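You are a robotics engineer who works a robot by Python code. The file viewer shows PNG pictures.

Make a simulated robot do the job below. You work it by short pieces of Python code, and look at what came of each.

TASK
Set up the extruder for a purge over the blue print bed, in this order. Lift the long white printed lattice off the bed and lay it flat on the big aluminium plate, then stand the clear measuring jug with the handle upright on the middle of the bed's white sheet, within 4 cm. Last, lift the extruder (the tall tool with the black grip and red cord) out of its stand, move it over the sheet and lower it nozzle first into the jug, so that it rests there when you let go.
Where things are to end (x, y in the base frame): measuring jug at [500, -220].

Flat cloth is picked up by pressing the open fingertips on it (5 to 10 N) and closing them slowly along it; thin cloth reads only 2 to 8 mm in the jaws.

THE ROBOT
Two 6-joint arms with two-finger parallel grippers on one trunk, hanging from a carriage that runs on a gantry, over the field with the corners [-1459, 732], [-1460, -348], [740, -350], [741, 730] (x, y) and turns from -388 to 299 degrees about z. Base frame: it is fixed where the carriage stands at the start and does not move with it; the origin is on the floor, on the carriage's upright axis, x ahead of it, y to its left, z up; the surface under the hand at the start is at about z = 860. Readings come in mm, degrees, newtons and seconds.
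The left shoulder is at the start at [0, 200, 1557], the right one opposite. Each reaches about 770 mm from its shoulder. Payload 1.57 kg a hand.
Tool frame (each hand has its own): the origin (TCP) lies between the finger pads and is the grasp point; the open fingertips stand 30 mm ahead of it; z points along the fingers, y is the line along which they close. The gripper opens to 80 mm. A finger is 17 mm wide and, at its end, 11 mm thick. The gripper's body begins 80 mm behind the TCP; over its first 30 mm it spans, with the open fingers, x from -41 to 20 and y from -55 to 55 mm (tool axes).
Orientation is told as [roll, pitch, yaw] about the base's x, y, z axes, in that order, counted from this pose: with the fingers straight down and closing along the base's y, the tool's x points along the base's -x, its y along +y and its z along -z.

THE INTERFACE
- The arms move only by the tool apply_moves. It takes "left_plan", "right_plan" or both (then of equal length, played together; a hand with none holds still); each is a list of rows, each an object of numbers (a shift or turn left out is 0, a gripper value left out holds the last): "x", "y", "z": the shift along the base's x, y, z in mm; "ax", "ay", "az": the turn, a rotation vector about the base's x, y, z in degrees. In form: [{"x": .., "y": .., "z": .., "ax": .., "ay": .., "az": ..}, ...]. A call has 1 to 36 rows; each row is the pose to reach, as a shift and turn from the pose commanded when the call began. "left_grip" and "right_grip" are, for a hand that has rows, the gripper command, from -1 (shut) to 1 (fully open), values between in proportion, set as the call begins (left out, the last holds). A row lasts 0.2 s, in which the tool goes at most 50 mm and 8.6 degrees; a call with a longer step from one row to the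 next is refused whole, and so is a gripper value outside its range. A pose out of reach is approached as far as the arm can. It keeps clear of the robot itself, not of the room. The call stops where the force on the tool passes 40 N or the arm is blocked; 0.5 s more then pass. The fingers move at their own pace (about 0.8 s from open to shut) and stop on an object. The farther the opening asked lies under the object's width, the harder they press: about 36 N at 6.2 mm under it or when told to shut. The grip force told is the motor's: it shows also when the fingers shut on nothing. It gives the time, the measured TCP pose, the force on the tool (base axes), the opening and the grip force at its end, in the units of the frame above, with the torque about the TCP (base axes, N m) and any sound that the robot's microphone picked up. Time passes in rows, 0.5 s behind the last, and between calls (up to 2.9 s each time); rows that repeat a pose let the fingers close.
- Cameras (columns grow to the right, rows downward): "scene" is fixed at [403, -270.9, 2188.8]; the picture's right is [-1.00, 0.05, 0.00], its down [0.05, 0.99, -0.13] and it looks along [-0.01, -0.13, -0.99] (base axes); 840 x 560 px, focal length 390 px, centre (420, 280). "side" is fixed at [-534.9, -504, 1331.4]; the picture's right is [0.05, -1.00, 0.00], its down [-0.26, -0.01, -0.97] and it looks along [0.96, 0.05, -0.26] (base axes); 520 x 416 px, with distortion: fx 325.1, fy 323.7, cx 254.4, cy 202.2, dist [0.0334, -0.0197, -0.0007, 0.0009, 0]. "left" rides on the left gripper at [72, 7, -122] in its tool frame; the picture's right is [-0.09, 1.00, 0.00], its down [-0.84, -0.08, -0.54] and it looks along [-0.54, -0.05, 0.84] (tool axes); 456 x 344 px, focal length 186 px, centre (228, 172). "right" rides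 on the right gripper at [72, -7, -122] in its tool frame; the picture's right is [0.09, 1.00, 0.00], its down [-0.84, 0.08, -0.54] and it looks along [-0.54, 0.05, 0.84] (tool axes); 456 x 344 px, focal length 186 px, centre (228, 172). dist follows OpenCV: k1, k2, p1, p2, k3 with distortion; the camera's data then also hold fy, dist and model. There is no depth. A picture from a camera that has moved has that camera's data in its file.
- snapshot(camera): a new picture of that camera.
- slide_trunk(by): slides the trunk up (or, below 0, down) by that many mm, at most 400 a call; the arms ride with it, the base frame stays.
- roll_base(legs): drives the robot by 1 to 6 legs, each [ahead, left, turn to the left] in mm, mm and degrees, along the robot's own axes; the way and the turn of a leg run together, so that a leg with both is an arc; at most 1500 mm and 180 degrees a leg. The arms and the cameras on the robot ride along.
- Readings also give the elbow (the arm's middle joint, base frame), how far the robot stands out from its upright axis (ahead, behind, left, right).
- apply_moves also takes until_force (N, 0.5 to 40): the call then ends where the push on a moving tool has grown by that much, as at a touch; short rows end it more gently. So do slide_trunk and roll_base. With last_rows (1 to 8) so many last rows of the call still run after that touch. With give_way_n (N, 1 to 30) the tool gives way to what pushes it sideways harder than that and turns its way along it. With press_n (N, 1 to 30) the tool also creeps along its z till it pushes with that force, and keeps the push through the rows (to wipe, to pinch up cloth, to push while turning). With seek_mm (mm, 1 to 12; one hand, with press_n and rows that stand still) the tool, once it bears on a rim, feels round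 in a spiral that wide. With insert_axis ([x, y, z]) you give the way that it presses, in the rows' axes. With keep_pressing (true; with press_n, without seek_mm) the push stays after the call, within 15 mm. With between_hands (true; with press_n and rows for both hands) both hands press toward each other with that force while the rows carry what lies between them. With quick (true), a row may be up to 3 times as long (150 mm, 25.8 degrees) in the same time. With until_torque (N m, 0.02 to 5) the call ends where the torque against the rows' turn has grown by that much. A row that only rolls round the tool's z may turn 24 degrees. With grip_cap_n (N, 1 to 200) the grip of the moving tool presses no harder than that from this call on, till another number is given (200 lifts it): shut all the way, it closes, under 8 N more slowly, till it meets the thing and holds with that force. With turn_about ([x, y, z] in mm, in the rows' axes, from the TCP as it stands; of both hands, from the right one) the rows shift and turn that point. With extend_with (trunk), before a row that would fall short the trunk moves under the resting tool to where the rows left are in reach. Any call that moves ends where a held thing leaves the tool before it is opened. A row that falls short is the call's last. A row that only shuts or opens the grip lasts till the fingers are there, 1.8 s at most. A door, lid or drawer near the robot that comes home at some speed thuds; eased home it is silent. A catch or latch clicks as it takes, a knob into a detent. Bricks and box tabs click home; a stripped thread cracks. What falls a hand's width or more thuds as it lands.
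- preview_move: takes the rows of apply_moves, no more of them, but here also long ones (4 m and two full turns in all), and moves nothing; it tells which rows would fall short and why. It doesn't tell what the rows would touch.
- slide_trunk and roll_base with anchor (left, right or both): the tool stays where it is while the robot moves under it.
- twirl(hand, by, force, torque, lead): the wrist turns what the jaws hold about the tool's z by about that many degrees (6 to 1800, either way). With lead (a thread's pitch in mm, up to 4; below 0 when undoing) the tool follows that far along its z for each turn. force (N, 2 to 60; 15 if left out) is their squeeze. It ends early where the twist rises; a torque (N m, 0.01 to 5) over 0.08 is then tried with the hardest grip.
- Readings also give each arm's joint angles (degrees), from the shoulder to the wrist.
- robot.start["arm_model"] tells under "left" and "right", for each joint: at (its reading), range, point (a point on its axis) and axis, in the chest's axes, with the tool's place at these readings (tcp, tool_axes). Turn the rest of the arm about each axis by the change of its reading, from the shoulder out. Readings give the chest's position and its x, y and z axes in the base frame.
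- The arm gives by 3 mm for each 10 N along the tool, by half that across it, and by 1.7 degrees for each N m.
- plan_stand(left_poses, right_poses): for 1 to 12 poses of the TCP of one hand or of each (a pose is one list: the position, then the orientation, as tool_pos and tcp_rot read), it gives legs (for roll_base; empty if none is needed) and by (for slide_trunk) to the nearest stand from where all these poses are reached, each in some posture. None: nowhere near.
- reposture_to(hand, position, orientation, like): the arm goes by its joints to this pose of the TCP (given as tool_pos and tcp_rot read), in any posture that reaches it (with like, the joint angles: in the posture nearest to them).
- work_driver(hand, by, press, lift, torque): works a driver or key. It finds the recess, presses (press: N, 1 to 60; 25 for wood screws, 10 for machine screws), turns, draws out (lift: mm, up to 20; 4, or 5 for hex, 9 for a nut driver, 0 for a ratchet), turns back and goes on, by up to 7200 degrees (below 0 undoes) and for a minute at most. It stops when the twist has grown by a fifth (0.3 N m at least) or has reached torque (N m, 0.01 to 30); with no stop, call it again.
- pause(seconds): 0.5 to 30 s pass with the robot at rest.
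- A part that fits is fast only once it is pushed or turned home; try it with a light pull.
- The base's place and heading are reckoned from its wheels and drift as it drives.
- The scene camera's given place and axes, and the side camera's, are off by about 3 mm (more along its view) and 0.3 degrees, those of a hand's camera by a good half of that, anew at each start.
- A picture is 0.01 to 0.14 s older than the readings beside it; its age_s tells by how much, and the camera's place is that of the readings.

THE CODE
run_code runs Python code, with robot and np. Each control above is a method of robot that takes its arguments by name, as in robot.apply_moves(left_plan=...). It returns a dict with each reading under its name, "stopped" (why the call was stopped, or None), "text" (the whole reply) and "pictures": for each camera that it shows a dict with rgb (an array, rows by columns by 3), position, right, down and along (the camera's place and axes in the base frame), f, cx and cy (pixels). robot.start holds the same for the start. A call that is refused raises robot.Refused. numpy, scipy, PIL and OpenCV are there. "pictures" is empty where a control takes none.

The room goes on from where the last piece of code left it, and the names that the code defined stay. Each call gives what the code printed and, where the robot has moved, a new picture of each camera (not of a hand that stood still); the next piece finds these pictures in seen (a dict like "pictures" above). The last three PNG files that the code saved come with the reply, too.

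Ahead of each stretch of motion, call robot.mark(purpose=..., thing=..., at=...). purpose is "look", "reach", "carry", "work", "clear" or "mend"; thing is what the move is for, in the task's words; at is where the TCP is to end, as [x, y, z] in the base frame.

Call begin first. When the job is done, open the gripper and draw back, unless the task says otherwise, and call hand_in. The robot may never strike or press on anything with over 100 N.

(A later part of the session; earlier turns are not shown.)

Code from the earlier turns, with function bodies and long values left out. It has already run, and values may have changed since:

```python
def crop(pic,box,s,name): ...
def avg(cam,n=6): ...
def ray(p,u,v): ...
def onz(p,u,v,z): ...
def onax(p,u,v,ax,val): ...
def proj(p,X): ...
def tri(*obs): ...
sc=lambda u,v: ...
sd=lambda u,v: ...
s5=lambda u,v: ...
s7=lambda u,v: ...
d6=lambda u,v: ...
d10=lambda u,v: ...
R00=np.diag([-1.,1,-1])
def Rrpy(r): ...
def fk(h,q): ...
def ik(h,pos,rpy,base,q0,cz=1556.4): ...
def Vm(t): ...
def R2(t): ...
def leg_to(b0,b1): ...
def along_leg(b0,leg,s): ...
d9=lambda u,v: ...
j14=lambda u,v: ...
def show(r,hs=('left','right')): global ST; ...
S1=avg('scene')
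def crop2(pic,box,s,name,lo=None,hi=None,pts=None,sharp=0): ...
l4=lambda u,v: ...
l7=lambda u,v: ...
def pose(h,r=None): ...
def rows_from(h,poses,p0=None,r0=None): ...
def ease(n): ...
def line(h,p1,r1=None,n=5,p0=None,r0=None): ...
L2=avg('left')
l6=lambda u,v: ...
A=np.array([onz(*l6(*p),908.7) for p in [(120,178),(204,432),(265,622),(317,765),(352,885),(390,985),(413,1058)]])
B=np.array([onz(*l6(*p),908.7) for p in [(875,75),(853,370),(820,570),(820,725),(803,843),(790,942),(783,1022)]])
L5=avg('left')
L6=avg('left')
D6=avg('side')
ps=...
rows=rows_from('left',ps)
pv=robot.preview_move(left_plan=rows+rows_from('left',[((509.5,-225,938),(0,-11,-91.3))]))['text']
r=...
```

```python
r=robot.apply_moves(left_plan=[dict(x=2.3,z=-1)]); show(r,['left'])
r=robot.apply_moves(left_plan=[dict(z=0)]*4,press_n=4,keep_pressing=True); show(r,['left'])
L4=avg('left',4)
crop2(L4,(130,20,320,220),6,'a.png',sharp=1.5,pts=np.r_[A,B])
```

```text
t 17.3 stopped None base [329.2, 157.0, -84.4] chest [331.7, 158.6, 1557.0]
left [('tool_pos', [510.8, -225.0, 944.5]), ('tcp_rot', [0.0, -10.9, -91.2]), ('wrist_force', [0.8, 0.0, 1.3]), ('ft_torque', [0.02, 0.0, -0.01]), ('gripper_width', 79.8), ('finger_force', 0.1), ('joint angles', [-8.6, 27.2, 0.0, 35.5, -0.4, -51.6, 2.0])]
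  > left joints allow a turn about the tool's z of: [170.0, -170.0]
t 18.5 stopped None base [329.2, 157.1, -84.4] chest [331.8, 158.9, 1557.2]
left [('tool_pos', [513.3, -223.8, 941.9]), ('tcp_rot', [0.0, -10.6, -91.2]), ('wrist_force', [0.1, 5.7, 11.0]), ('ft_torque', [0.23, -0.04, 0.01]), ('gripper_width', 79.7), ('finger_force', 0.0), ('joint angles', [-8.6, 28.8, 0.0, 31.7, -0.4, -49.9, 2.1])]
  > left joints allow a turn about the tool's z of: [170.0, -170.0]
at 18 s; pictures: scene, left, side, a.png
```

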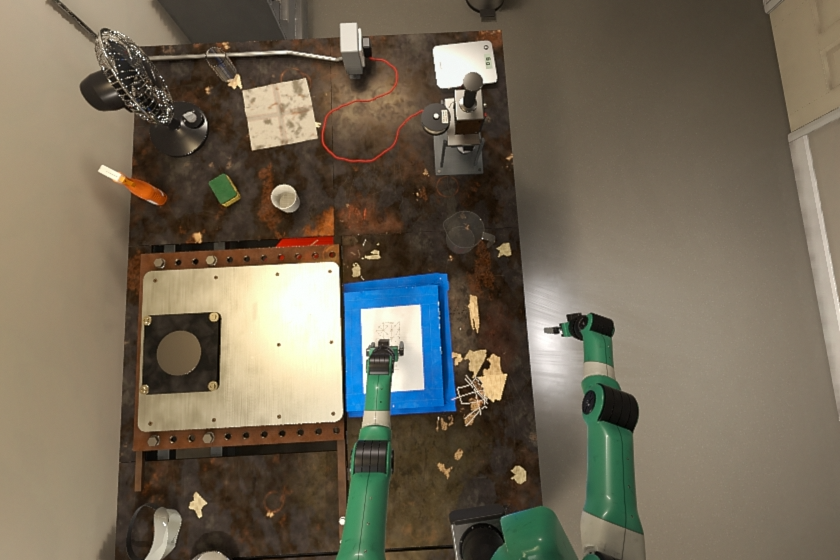

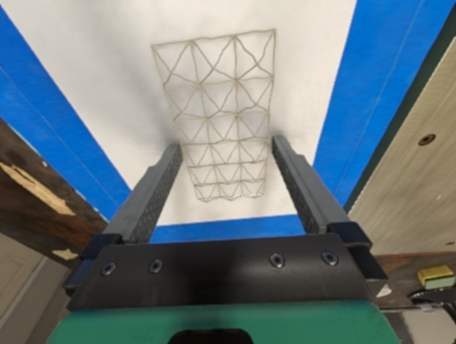

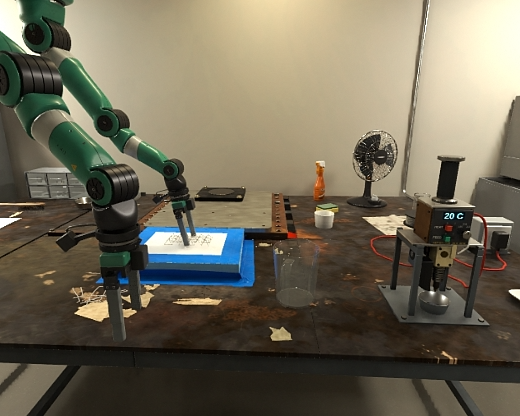

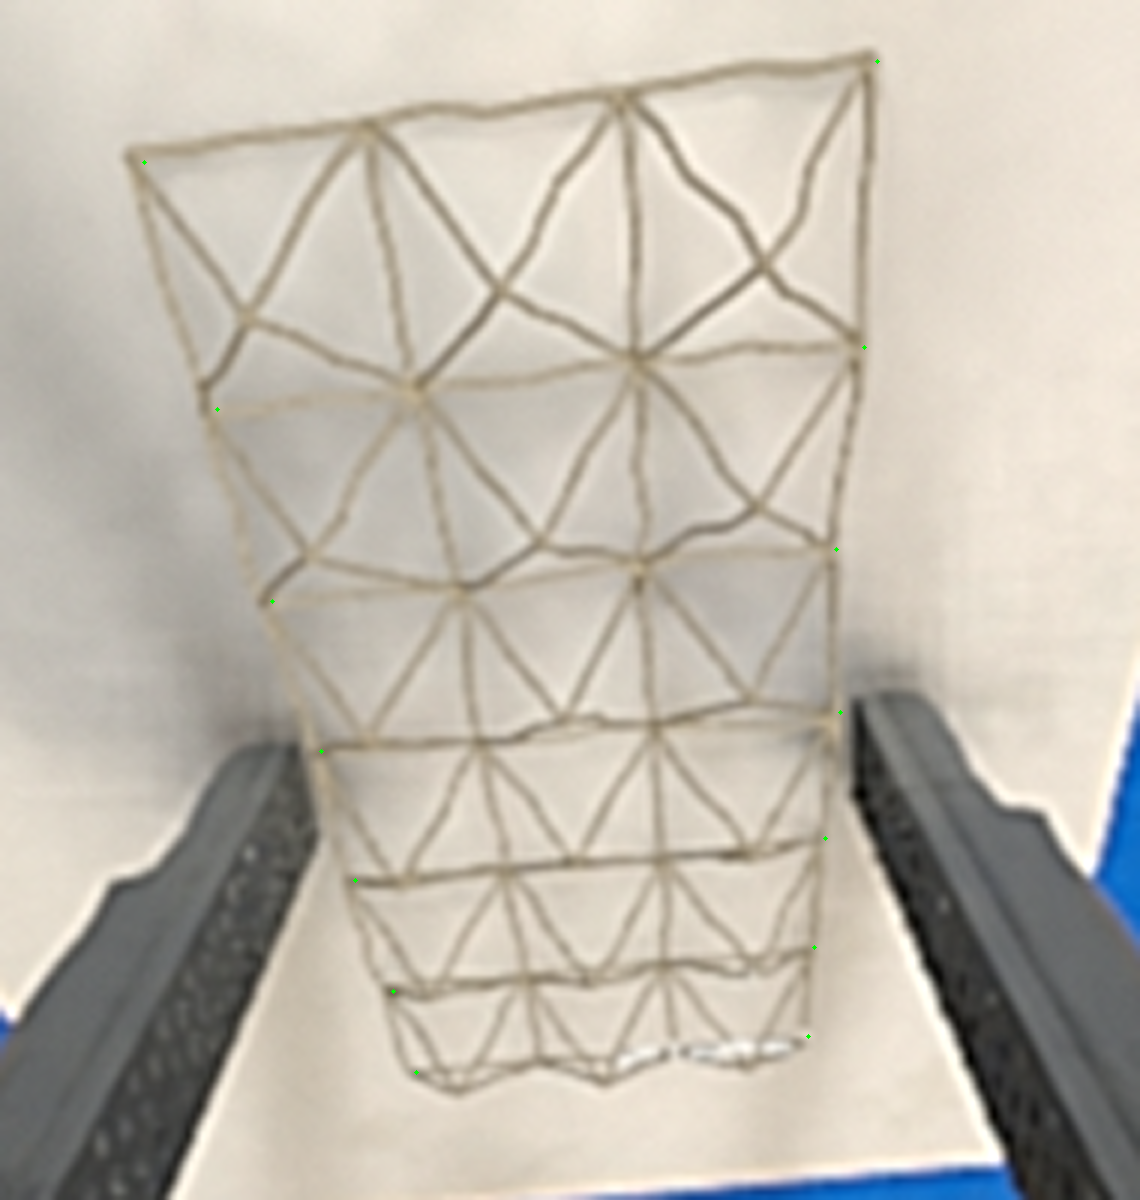

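```python
r=robot.apply_moves(left_plan=[dict(z=0)]*4,left_grip=-1,grip_cap_n=7,press_n=4); show(r,['left'])
L5=avg('left',4)
crop2(L5,(130,20,320,220),6,'a.png',sharp=1.5,pts=np.r_[A,B])
```

```text
t 20.0 stopped None base [329.2, 156.9, -84.4] chest [331.7, 158.4, 1557.0]
left [('tool_pos', [512.1, -226.5, 943.0]), ('tcp_rot', [0.0, -11.1, -91.2]), ('wrist_force', [-0.3, 0.6, 3.4]), ('ft_torque', [0.0, 0.02, 0.0]), ('gripper_width', 72.6), ('finger_force', 4.6), ('joint angles', [-8.6, 27.8, 0.0, 34.0, -0.4, -50.8, 2.0])]
  > left joints allow a turn about the tool's z of: [170.0, -170.0]
at 20 s; pictures: scene, left, side, a.png
```

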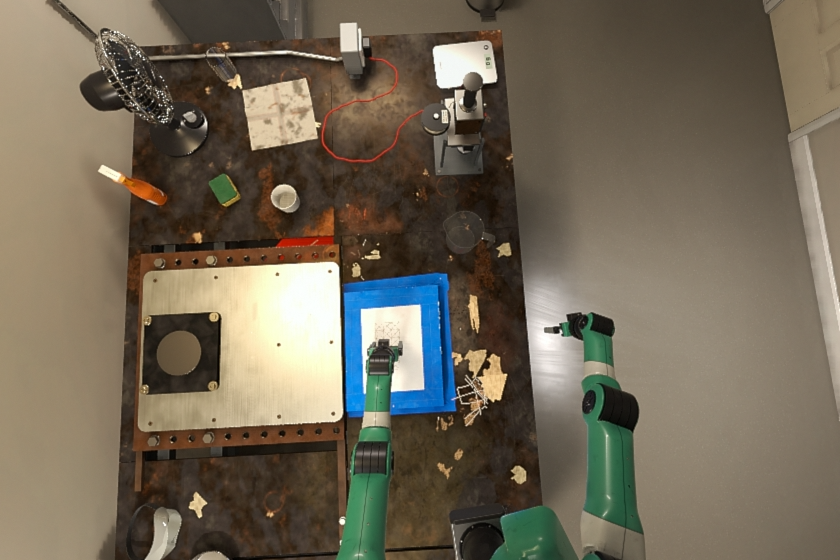

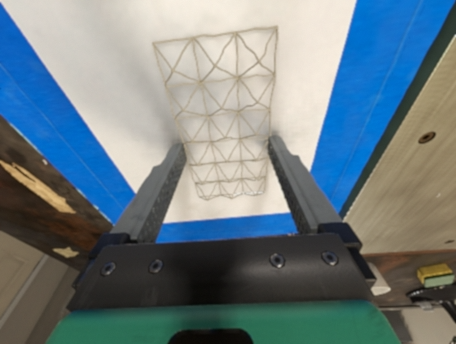

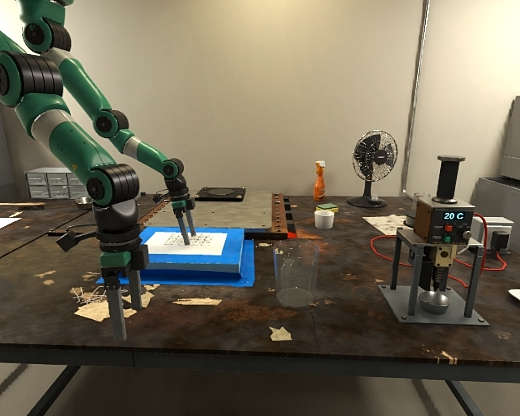

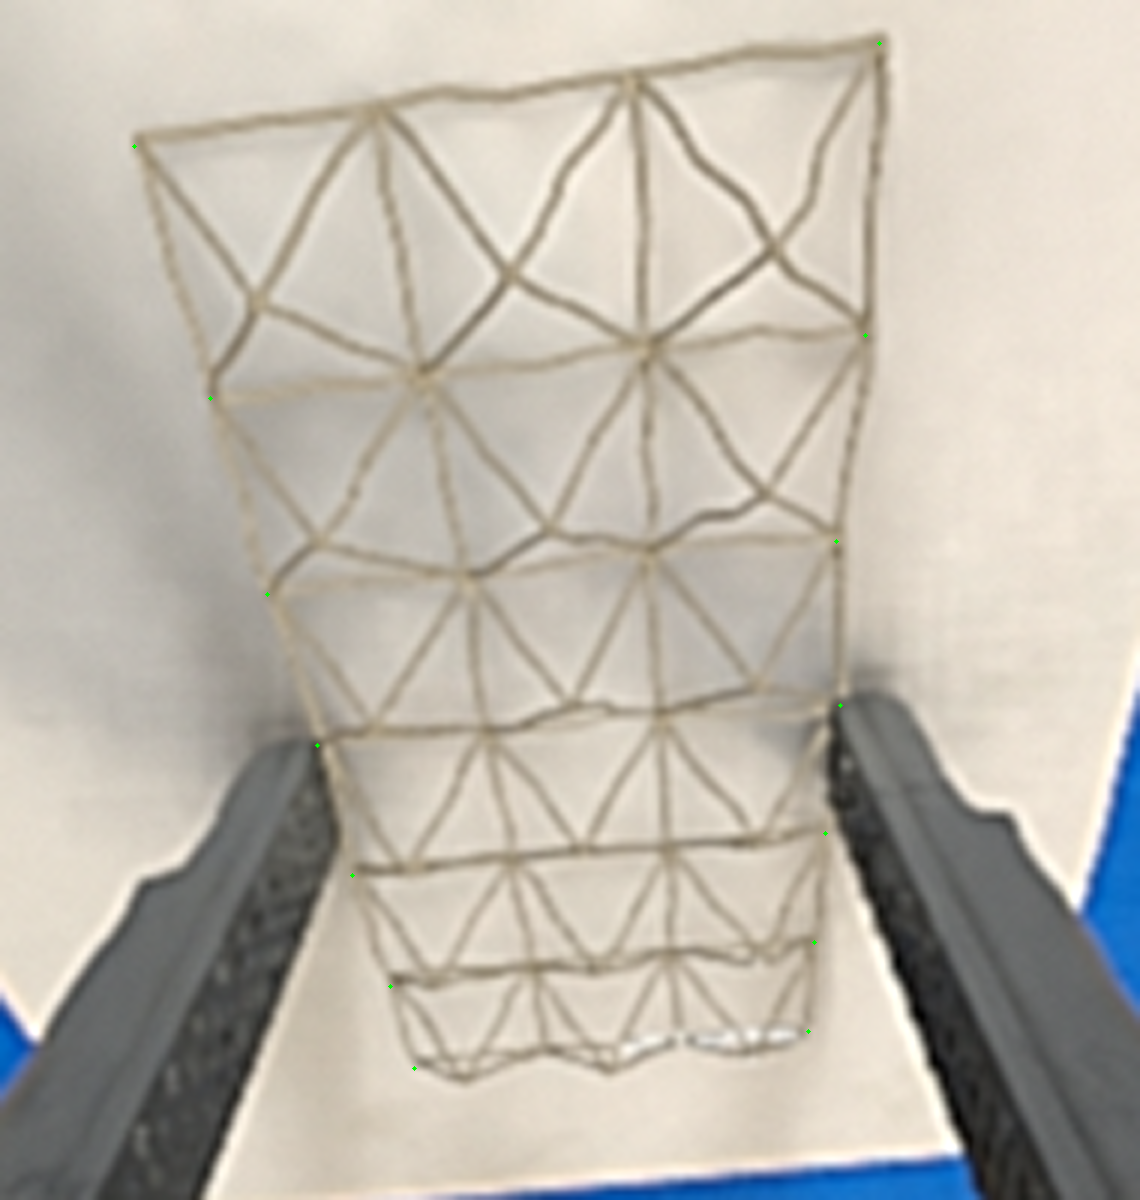

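```python
for n,qq in [('touch1',[-9.2,18.7,0,47,-1.3,-45.8,3.4]),('grip1',[-9.2,18.5,0,47.8,-1.3,-46.3,3.4]),('free',[-8.9,26.8,0,36.4,-.4,-52.2,2.3]),('free',[-8.6,27.2,0,35.5,-.4,-51.6,2]),('press11',[-8.6,28.8,0,31.7,-.4,-49.9,2.1]),('grip2',[-8.6,27.8,0,34,-.4,-50.8,2])]:
    p,R,_=fk('left',qq); print(n,np.round(p+[0,0,1557],2),np.round(p+R@[8.5,0,30]+[0,0,1557],2))
r=robot.snapshot(camera='left'); print(r['text'])
L5=avg('left',8)
crop2(L5,(165,120,290,180),10,'a.png',sharp=1.5)
crop2(L4,(165,120,290,180),10,'b.png',sharp=1.5)
R1=avg('right',6); crop2(R1,(140,120,320,200),7,'c.png',sharp=0.5)
```

```text
touch1 [401.3 138.3 942.1] [403.5 138.  911. ]
grip1 [402.  138.2 943.9] [404.3 137.9 912.8]
free [399.5 138.3 945.1] [396.9 138.5 914. ]
free [400.8 140.2 944.6] [398.2 140.5 913.6]
press11 [400.5 140.2 941.7] [397.6 140.5 910.7]
grip2 [400.9 140.2 943.3] [398.3 140.5 912.2]
taken
at 20 s; pictures: a.png, b.png, c.png
```

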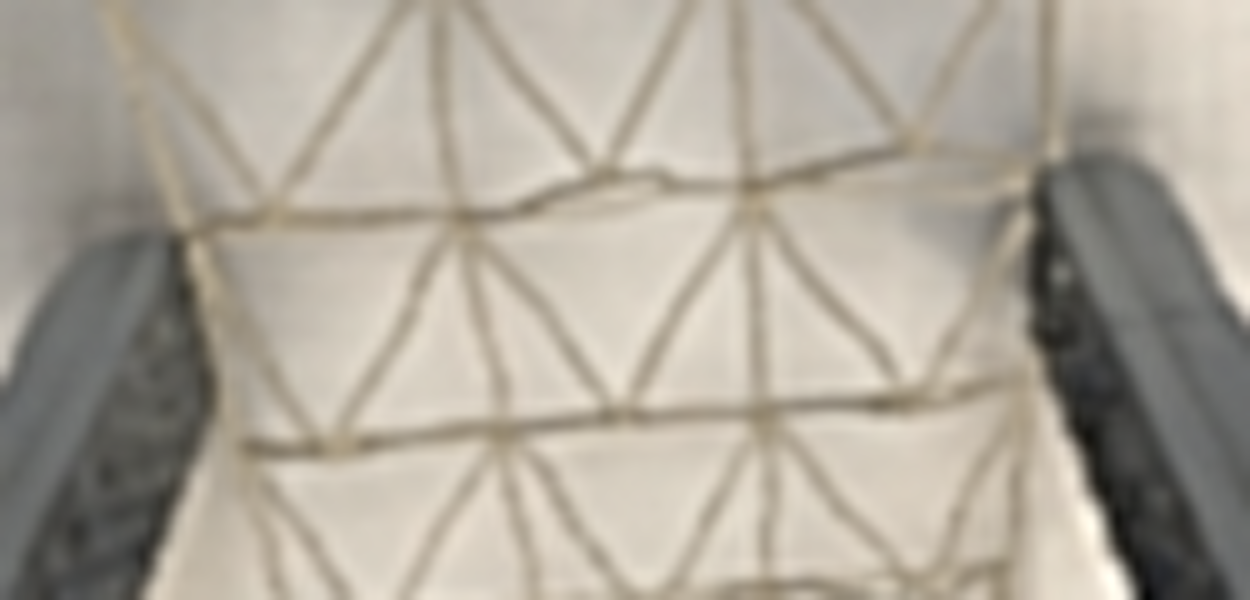

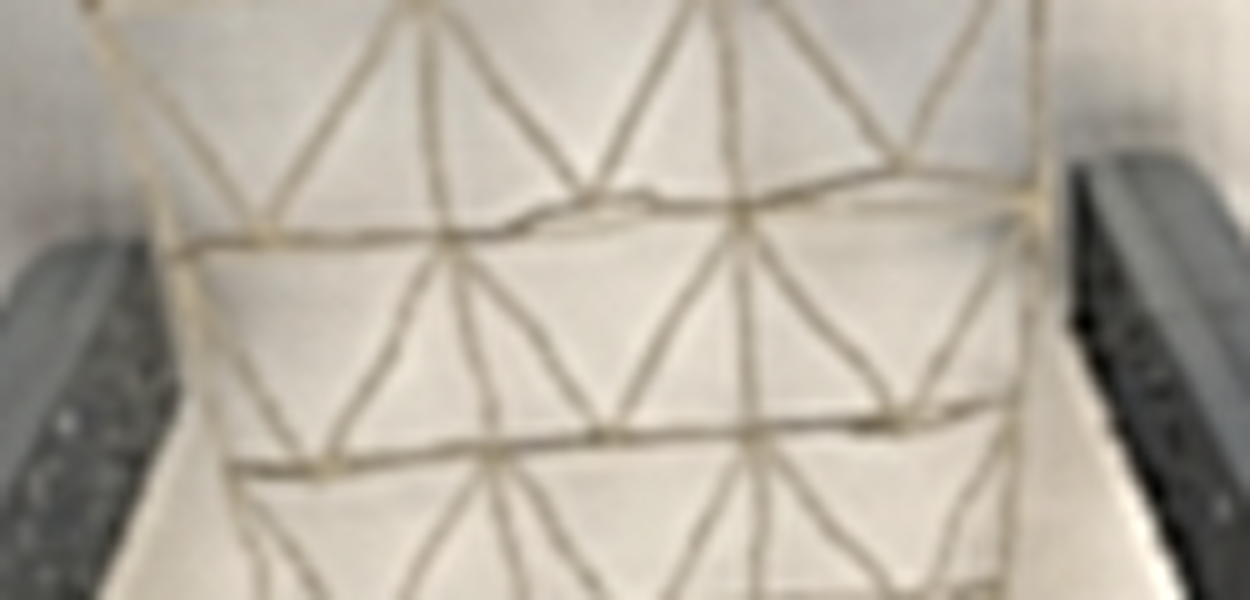

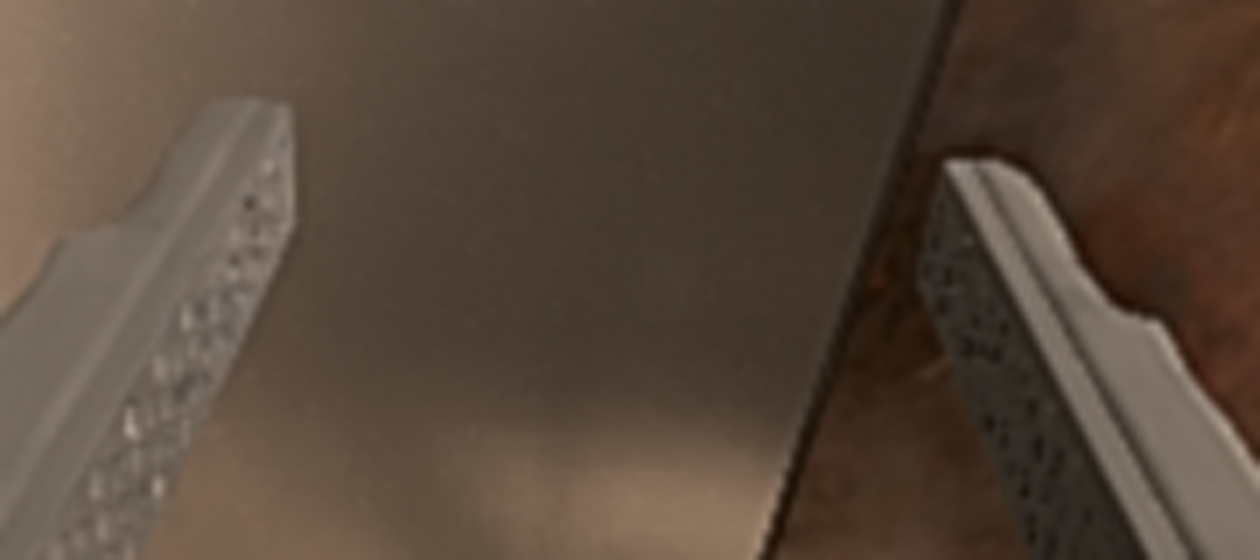

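```python
robot.mark(purpose='carry',thing='long white printed lattice',at=[765,-150,943])
r=robot.apply_moves(left_plan=[dict(z=z) for z in (2,4.5,7)]); show(r,['left'])
L6=r['pictures'].get('left') or robot.snapshot(camera='left')['pictures']['left']
crop2(L6,(130,20,320,220),6,'a.png',sharp=1,pts=np.r_[A,B])
```

```text
t 21.5 stopped None base [329.1, 157.0, -84.4] chest [331.7, 158.5, 1557.1]
left [('tool_pos', [511.6, -226.0, 951.8]), ('tcp_rot', [0.0, -11.1, -91.2]), ('wrist_force', [-0.1, 0.1, 4.3]), ('ft_torque', [0.01, -0.01, 0.01]), ('gripper_width', 60.7), ('finger_force', 5.7), ('joint angles', [-8.5, 25.6, 0.0, 40.4, -0.3, -54.9, 1.9])]
  > left joints allow a turn about the tool's z of: [170.0, -170.0]
at 22 s; pictures: scene, left, side, a.png
```

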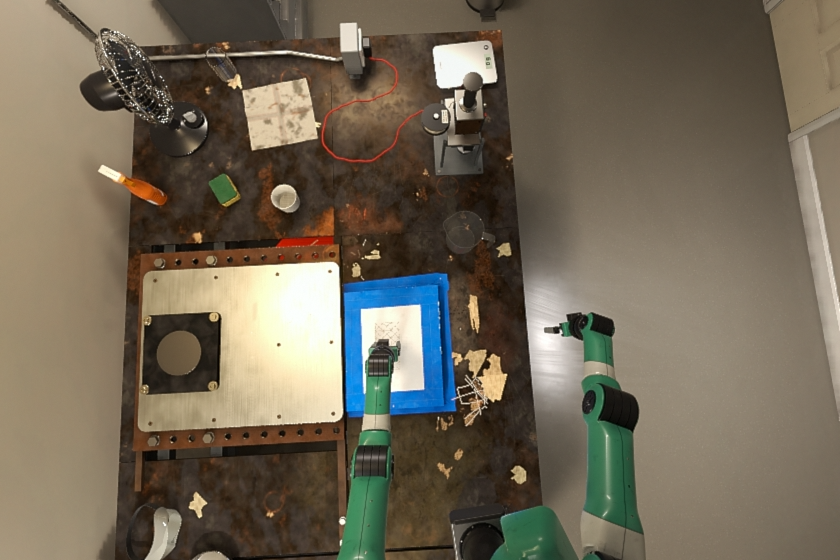

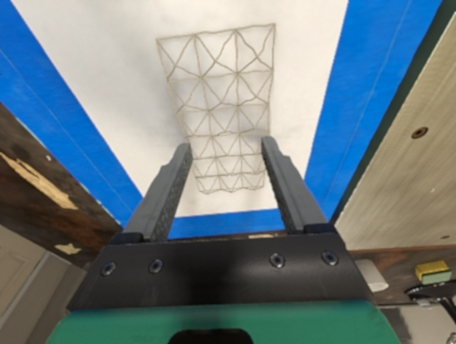

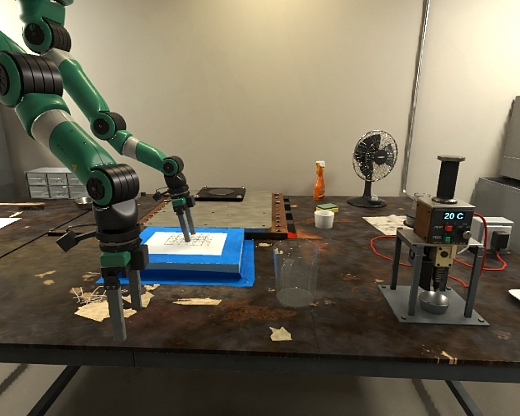

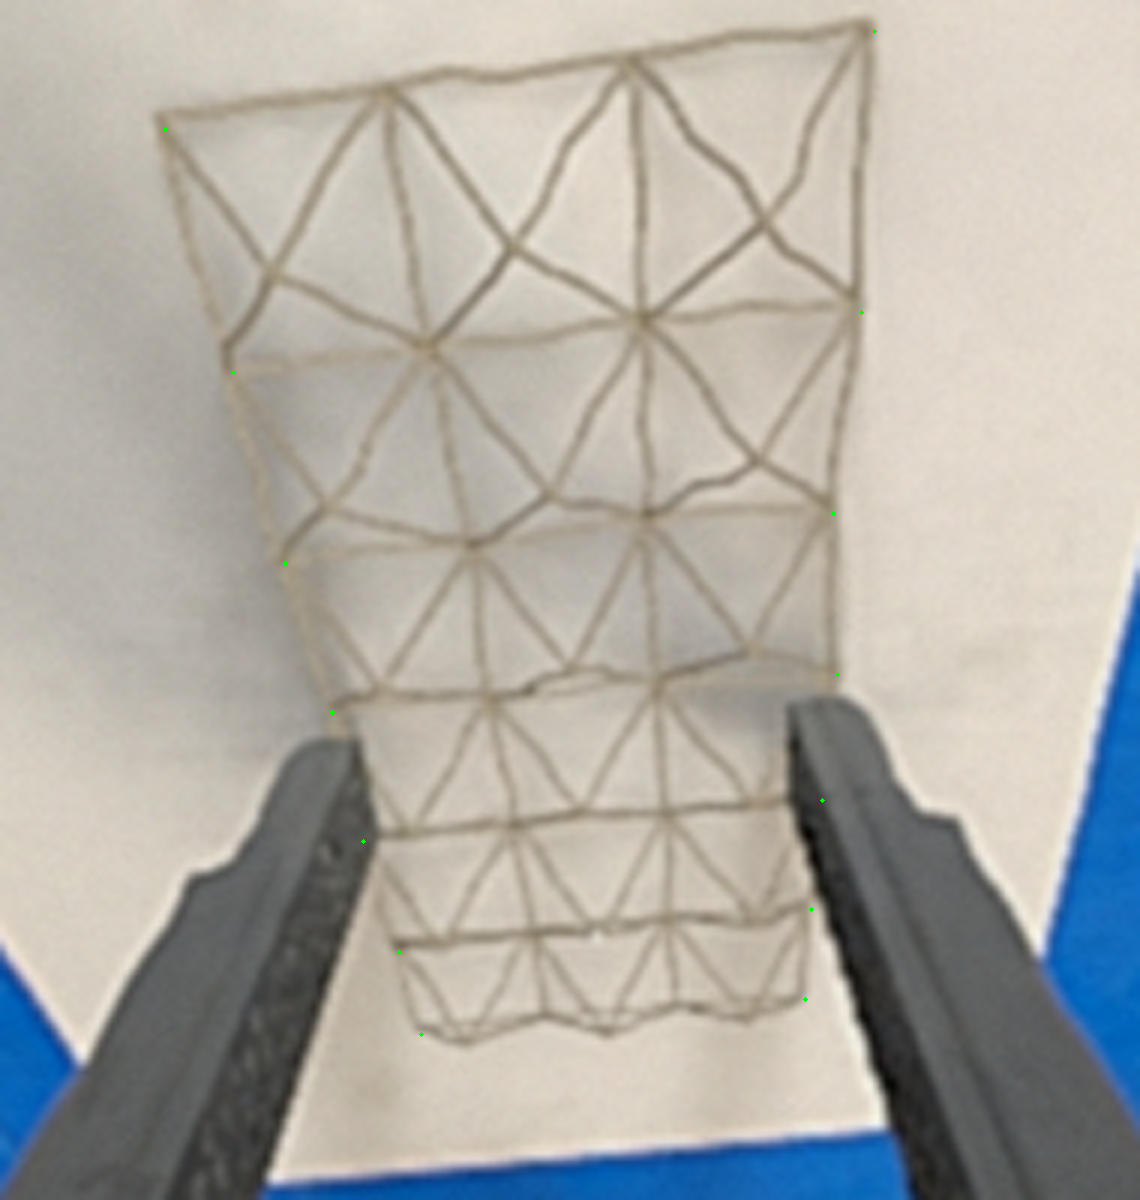

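```python
print('edge',onz(*s5(320,1094),908),onz(*s5(570,1078),908))
p0,R0_=pose('left'); corner=np.array([8.5,0,30.]); c0=p0+R0_@corner
ps=[]
for s in ease(12):
    pit=-11.1-14*min(1,(s/0.5))**0.8
    R=Rrpy((0,pit,-91.2)); ps.append((c0+[3.5*s,170*s,0]-R.as_matrix()@R00@corner,R))
rows=rows_from('left',ps)
ql=ST['left_joint angles']
for p,R in ps: ql,e=ik('left',p,R.as_euler('xyz',degrees=True),(331.7,158.5,-84.4),ql,1557); print(p,ql,e)
pv=robot.preview_move(left_plan=rows)['text']; print(pv)
if 'every row' in pv:
    robot.mark(purpose='mend',thing='long white printed lattice',at=[float(v) for v in ps[-1][0]])
    r=robot.apply_moves(left_plan=rows); show(r,['left'])
    L6=avg('left',4); D6=avg('side',3)
    crop2(L6,(110,0,340,200),5,'a.png',sharp=1)
```

```text
edge [498.7 -27.2 908. ] [339.4 -28.6 908. ]
[ 511.7 -222.1  951.8] [ -8.5  23.1   0.   44.2  -0.4 -55.    1.9] 2.1
[ 511.9 -211.8  951.9] [ -8.6  18.1   0.   51.6  -0.5 -55.    2. ] 3.9
[ 512.2 -196.4  951.9] [ -8.7  11.9   0.   60.4  -0.7 -55.    2.2] 3.6
[ 512.6 -177.4  951.8] [ -8.9   5.7   0.   68.7  -0.9 -55.    2.5] 0.4
[ 513.  -156.   951.7] [ -9.2  -0.4   0.   75.2  -1.1 -52.6   2.9] 0.0
[ 513.5 -133.4  951.5] [ -9.5  -6.4   0.   80.3  -1.5 -48.9   3.5] 0.0
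[ 513.9 -112.4  951.5] [ -9.8 -10.2   0.   84.   -1.7 -48.7   3.9] 0.0
[514.4 -92.5 951.5] [-10.2 -13.8   0.   87.1  -1.9 -48.2   4.3] 0.0
[514.7 -75.  951.5] [-10.5 -16.9   0.   89.5  -2.1 -47.6   4.8] 0.0
[515.  -61.  951.5] [-10.9 -19.4   0.   91.2  -2.4 -46.9   5.3] 0.0
[515.2 -51.8 951.5] [-11.2 -21.    0.   92.3  -2.6 -46.3   5.7] 0.0
[515.3 -48.4 951.5] [-11.3 -21.5   0.   92.6  -2.6 -46.1   5.9] 0.0
every row is in reach
t 23.7 stopped stopped in row 9 (left hand): the held thing left the tool; the commanded pose is now the measured one base [329.2, 156.9, -84.4] chest [331.7, 158.6, 1557.0]
left [('tool_pos', [513.8, -81.8, 948.8]), ('tcp_rot', [0.0, -25.1, -91.2]), ('wrist_force', [0.3, 1.0, 0.5]), ('ft_torque', [-0.03, 0.0, -0.01]), ('gripper_width', 49.9), ('finger_force', 0.1), ('joint angles', [-10.7, -15.1, 0.0, 87.1, -2.2, -46.9, 5.1])]
  > left joints allow a turn about the tool's z of: [170.0, -160.0]
  > stopped in row 9 (left hand): the held thing left the tool; the commanded pose is now the measured one
at 25 s; pictures: scene, left, side, a.png
```

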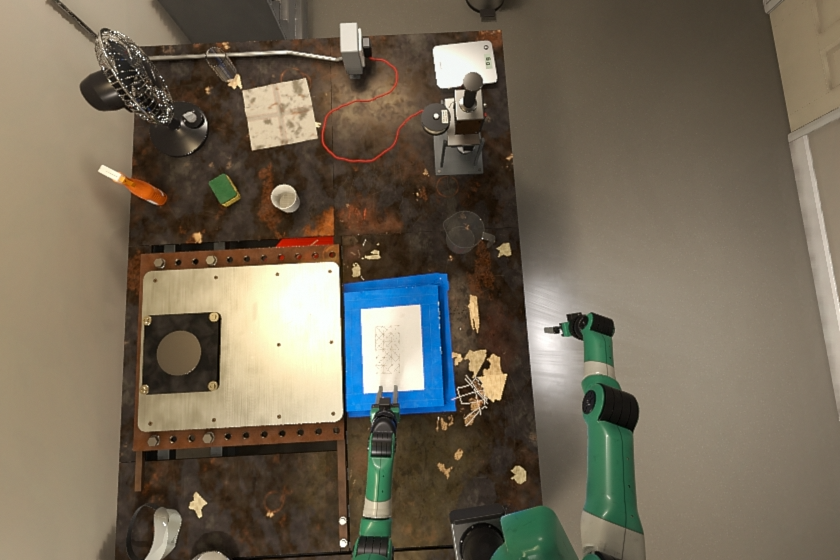

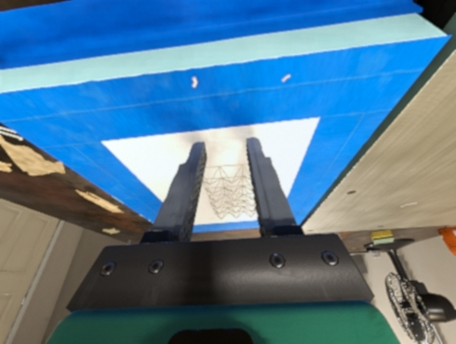

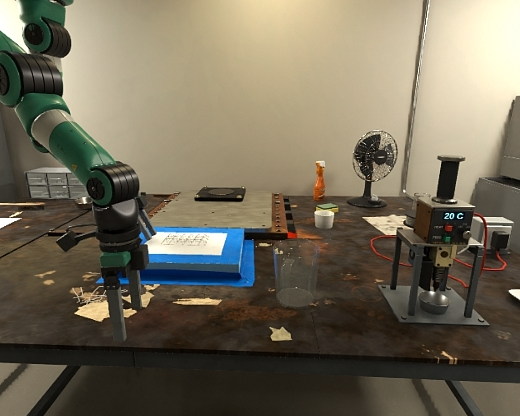

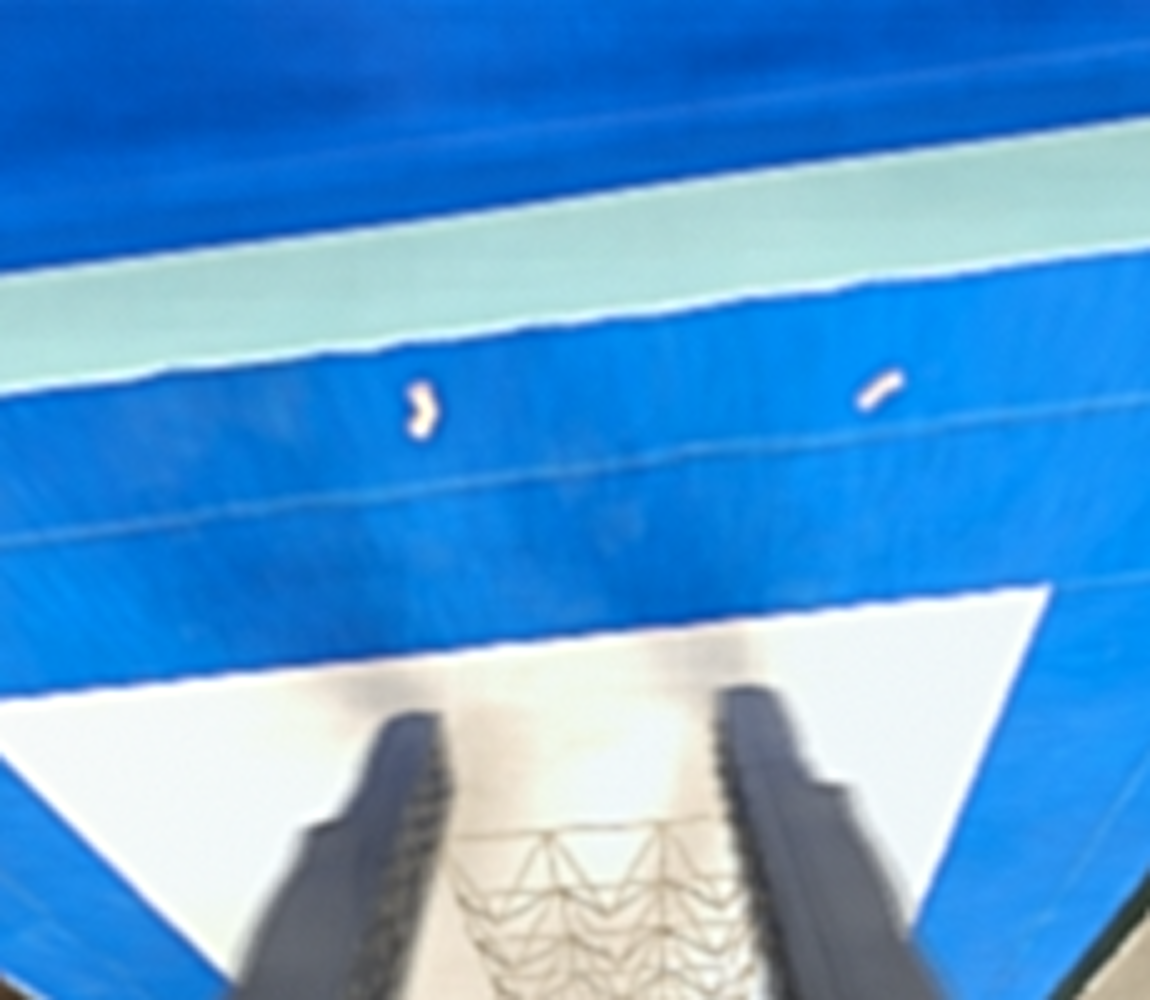

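```python
S6=seen['scene']; L6=seen['left']
crop2(S6,(340,270,455,420),7,'a.png')
crop2(L6,(140,130,320,245),7,'b.png',sharp=1)
print('edge -y',onz(S1,385,289.0,908),onz(S1,438,284.6,908),onz(L2,120+600/6,10+1182/6,910))
```

```text
edge -y [ 511.3 -411.2  908. ] [ 335.6 -416.5  908. ] [ 552.5 -412.8  910. ]
at 25 s; pictures: a.png, b.png
```

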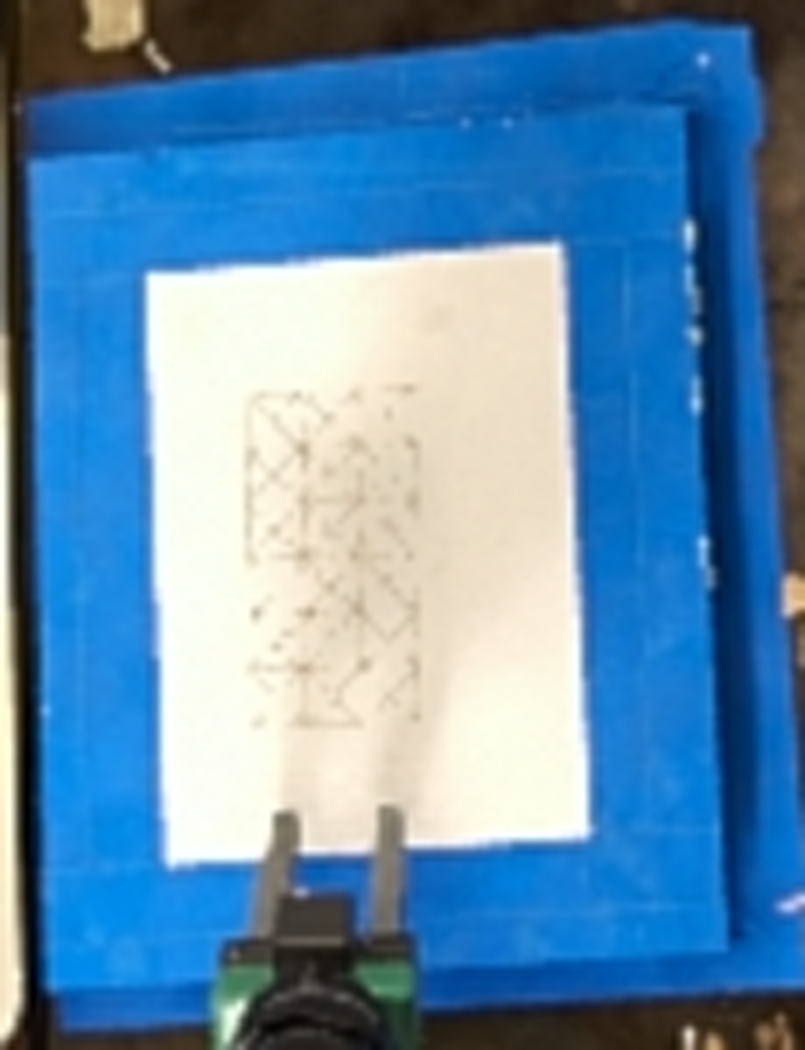

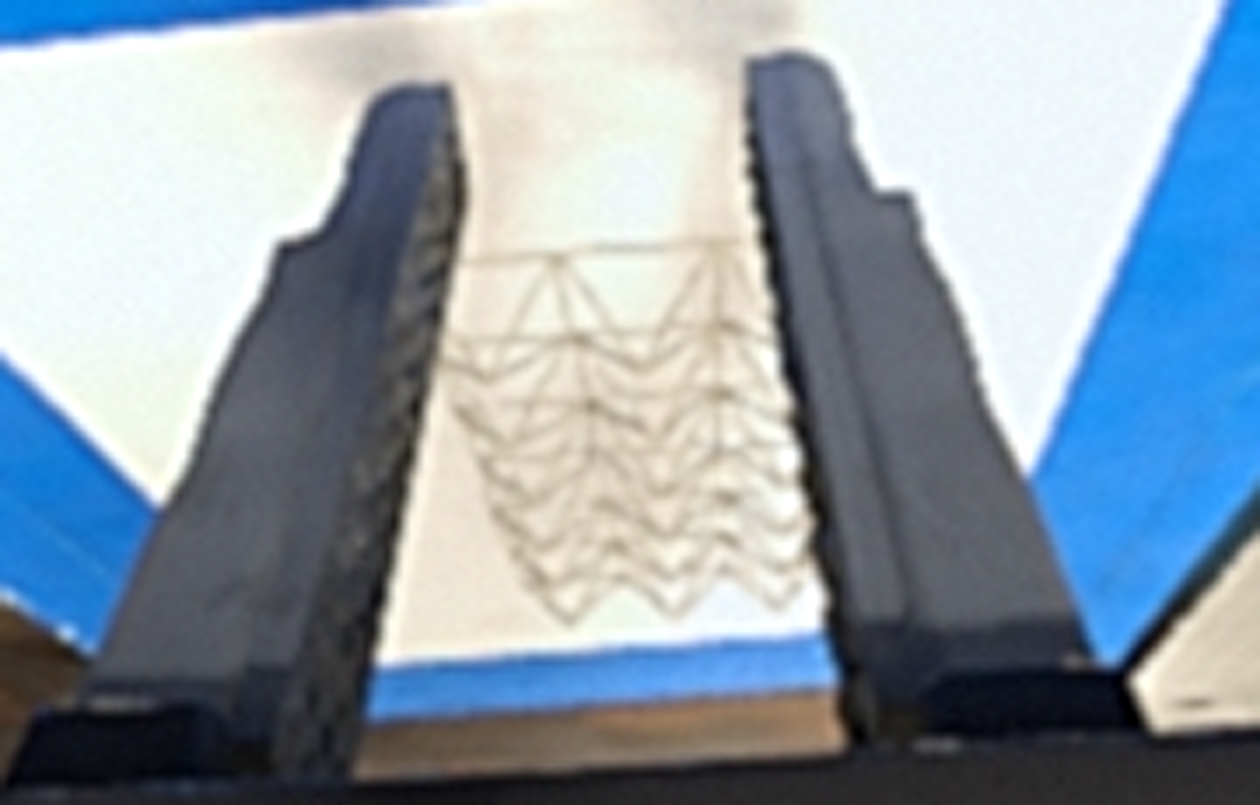

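```python
C=np.array([onz(S6,340+u/7,270+v/7,909) for u,v in [(250,397),(415,388),(418,718),(255,723)]]); print(C,C.mean(0), onz(L6,140+640/7,130+248/7,909.5))
robot.mark(purpose='mend',thing='long white printed lattice',at=[513,-295,944])
r=robot.apply_moves(left_plan=rows_from('left',line('left',(513,-114,944.5),(0,-25,-90.5),4)),left_grip=-0.1,grip_cap_n=200); show(r,['left'])
d=R2(84.4)@np.array([0,-180.])
r=robot.roll_base(legs=[[float(d[0]),float(d[1]),0]],until_force=8); show(r,['left'])
S7=avg('scene',4);L7=avg('left',4);D7=avg('side',4)
crop2(S7,(345,255,435,345),10,'a.png')
crop2(L7,(140,110,320,245),7,'b.png',sharp=1)
crop2(D7,(190,210,280,270),12,'c.png')
```

```text
[[ 546.6 -289.2  909. ]
 [ 469.6 -289.3  909. ]
 [ 475.2 -138.9  909. ]
 [ 550.  -140.6  909. ]] [ 510.4 -214.5  909. ] [ 512.8 -139.4  909.5]
t 26.3 stopped None base [329.2, 156.9, -84.4] chest [331.6, 158.5, 1557.0]
left [('tool_pos', [511.4, -113.9, 945.0]), ('tcp_rot', [-0.1, -25.1, -90.6]), ('wrist_force', [-0.1, -0.4, -0.6]), ('ft_torque', [0.03, 0.0, 0.02]), ('gripper_width', 36.2), ('finger_force', 0.0), ('joint angles', [-10.7, -9.1, 0.0, 80.9, -2.5, -46.7, 5.8])]
  > left joints allow a turn about the tool's z of: [180.0, -160.0]
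t 30.7 stopped stopped in leg 1: the force on the tool changed by as much as was asked; the commanded pose now lies on the row's line, as far along as the tool got base [330.0, 87.5, -84.6] chest [331.7, 88.0, 1556.8]
left [('tool_pos', [512.2, -184.5, 944.3]), ('tcp_rot', [-0.1, -25.1, -90.7]), ('wrist_force', [-0.5, 0.3, -1.0]), ('ft_torque', [0.0, -0.01, 0.0]), ('gripper_width', 36.2), ('finger_force', 0.1), ('joint angles', [-10.5, -9.2, 0.0, 81.2, -2.4, -46.9, 5.4])]
  > stopped in leg 1: the force on the tool changed by as much as was asked; the commanded pose now lies on the row's line, as far along as the tool got
at 31 s; pictures: scene, right, left, side, a.png, b.png, c.png
```

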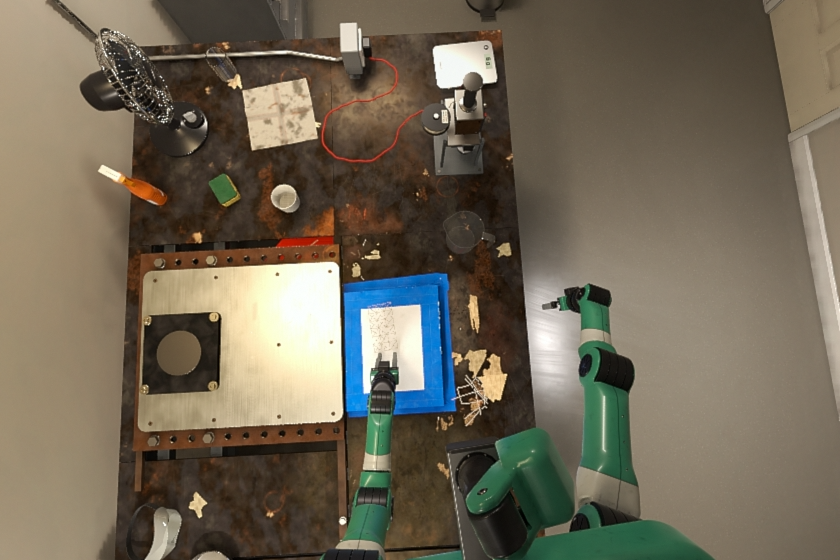

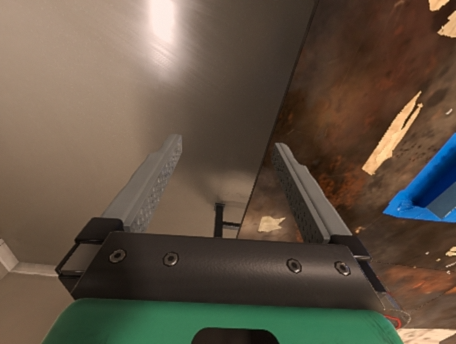

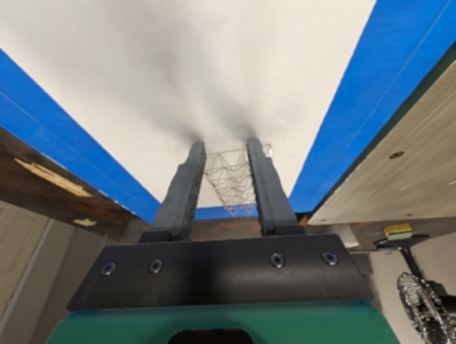

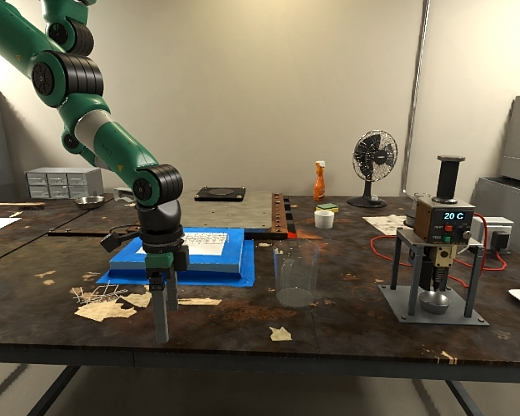

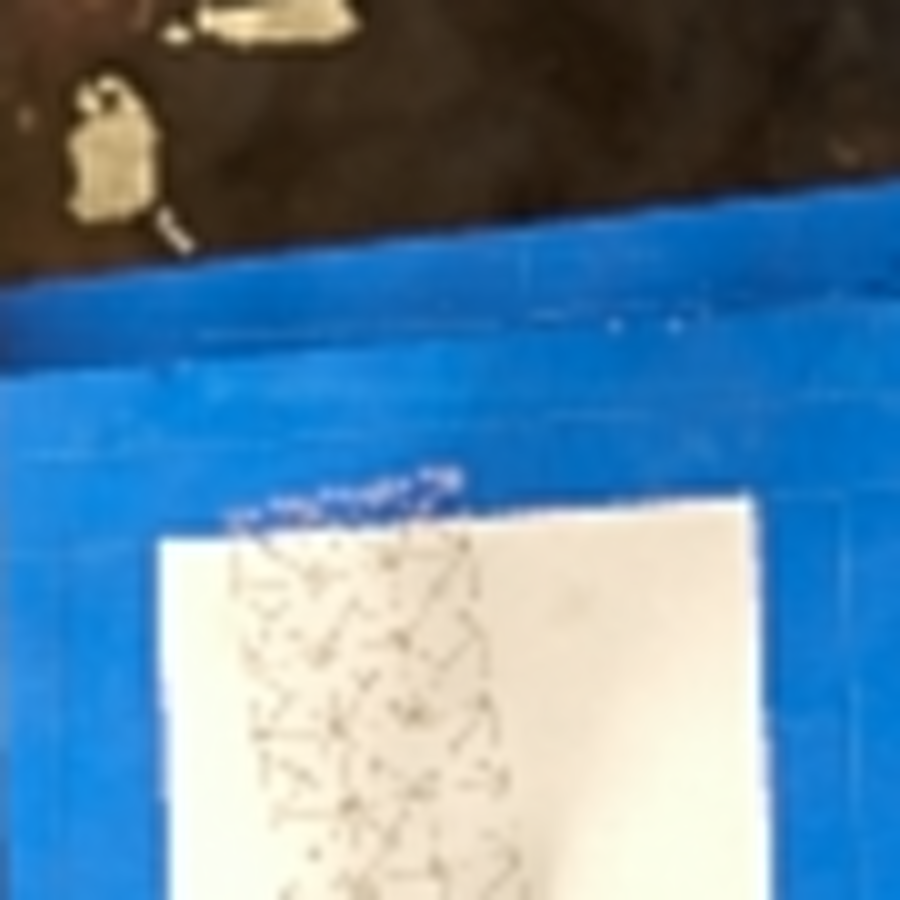

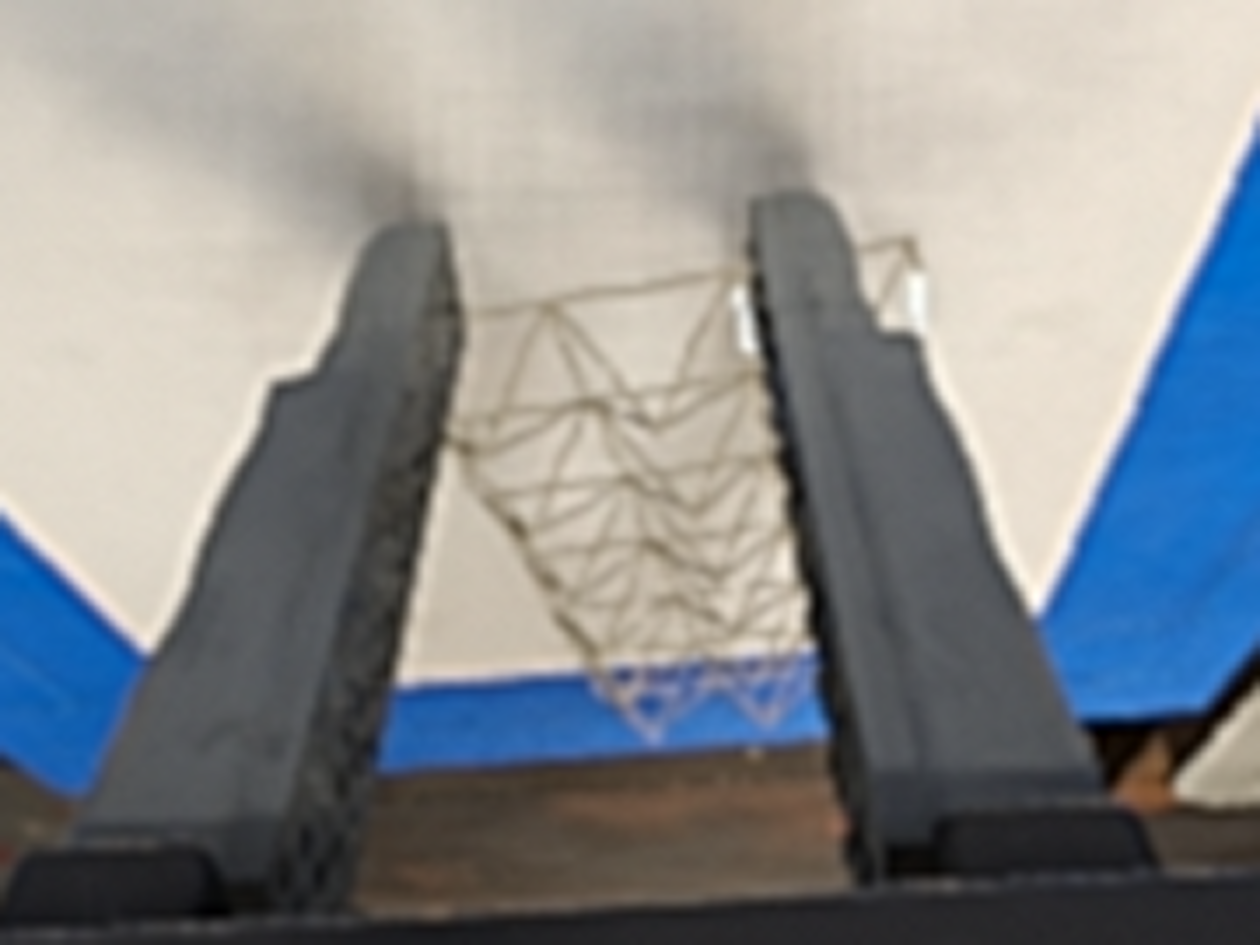

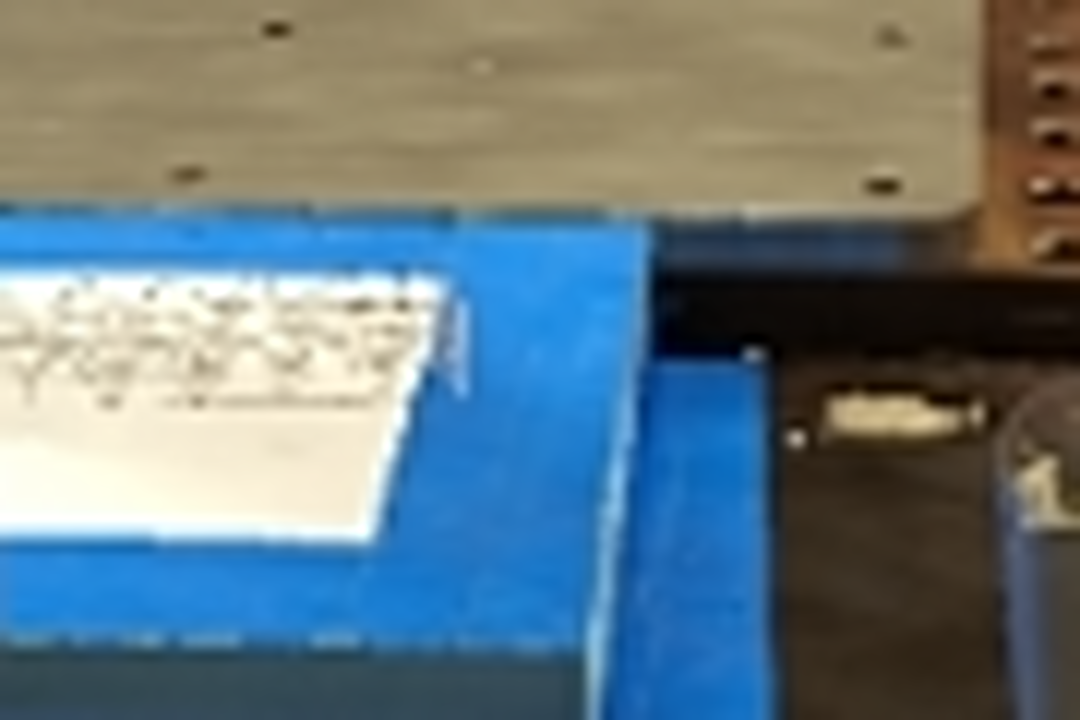

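```python
print(onz(S7,345+22.8,255+51.8,909),onz(S7,345+46.2,255+46.7,909),onz(L7,140+640/7,110+288/7,909.5))
d=R2(84.6)@np.array([4,-104.])
r=robot.roll_base(legs=[[float(d[0]),float(d[1]),0]],until_force=10); show(r,['left'])
S7=avg('scene',4);L7=avg('left',4);D7=avg('side',4)
crop2(S7,(345,255,435,345),10,'a.png')
crop2(L7,(140,110,320,245),7,'b.png',sharp=1)
crop2(D7,(190,210,280,270),12,'c.png')
```

```text
[ 570.  -355.4  909. ] [ 492.6 -368.1  909. ] [ 512.5 -214.2  909.5]
t 33.7 stopped stopped in leg 1: the force on the tool changed by as much as was asked; the commanded pose now lies on the row's line, as far along as the tool got base [334.7, 50.6, -84.0] chest [333.5, 49.5, 1556.5]
left [('tool_pos', [514.7, -222.7, 946.8]), ('tcp_rot', [0.4, -25.4, -90.7]), ('wrist_force', [0.1, 0.2, -0.2]), ('ft_torque', [0.0, 0.0, 0.01]), ('gripper_width', 36.2), ('finger_force', 0.0), ('joint angles', [-10.8, -9.5, 0.0, 82.1, -3.1, -47.3, 6.1])]
  > stopped in leg 1: the force on the tool changed by as much as was asked; the commanded pose now lies on the row's line, as far along as the tool got
at 34 s; pictures: scene, right, left, side, a.png, b.png, c.png
```

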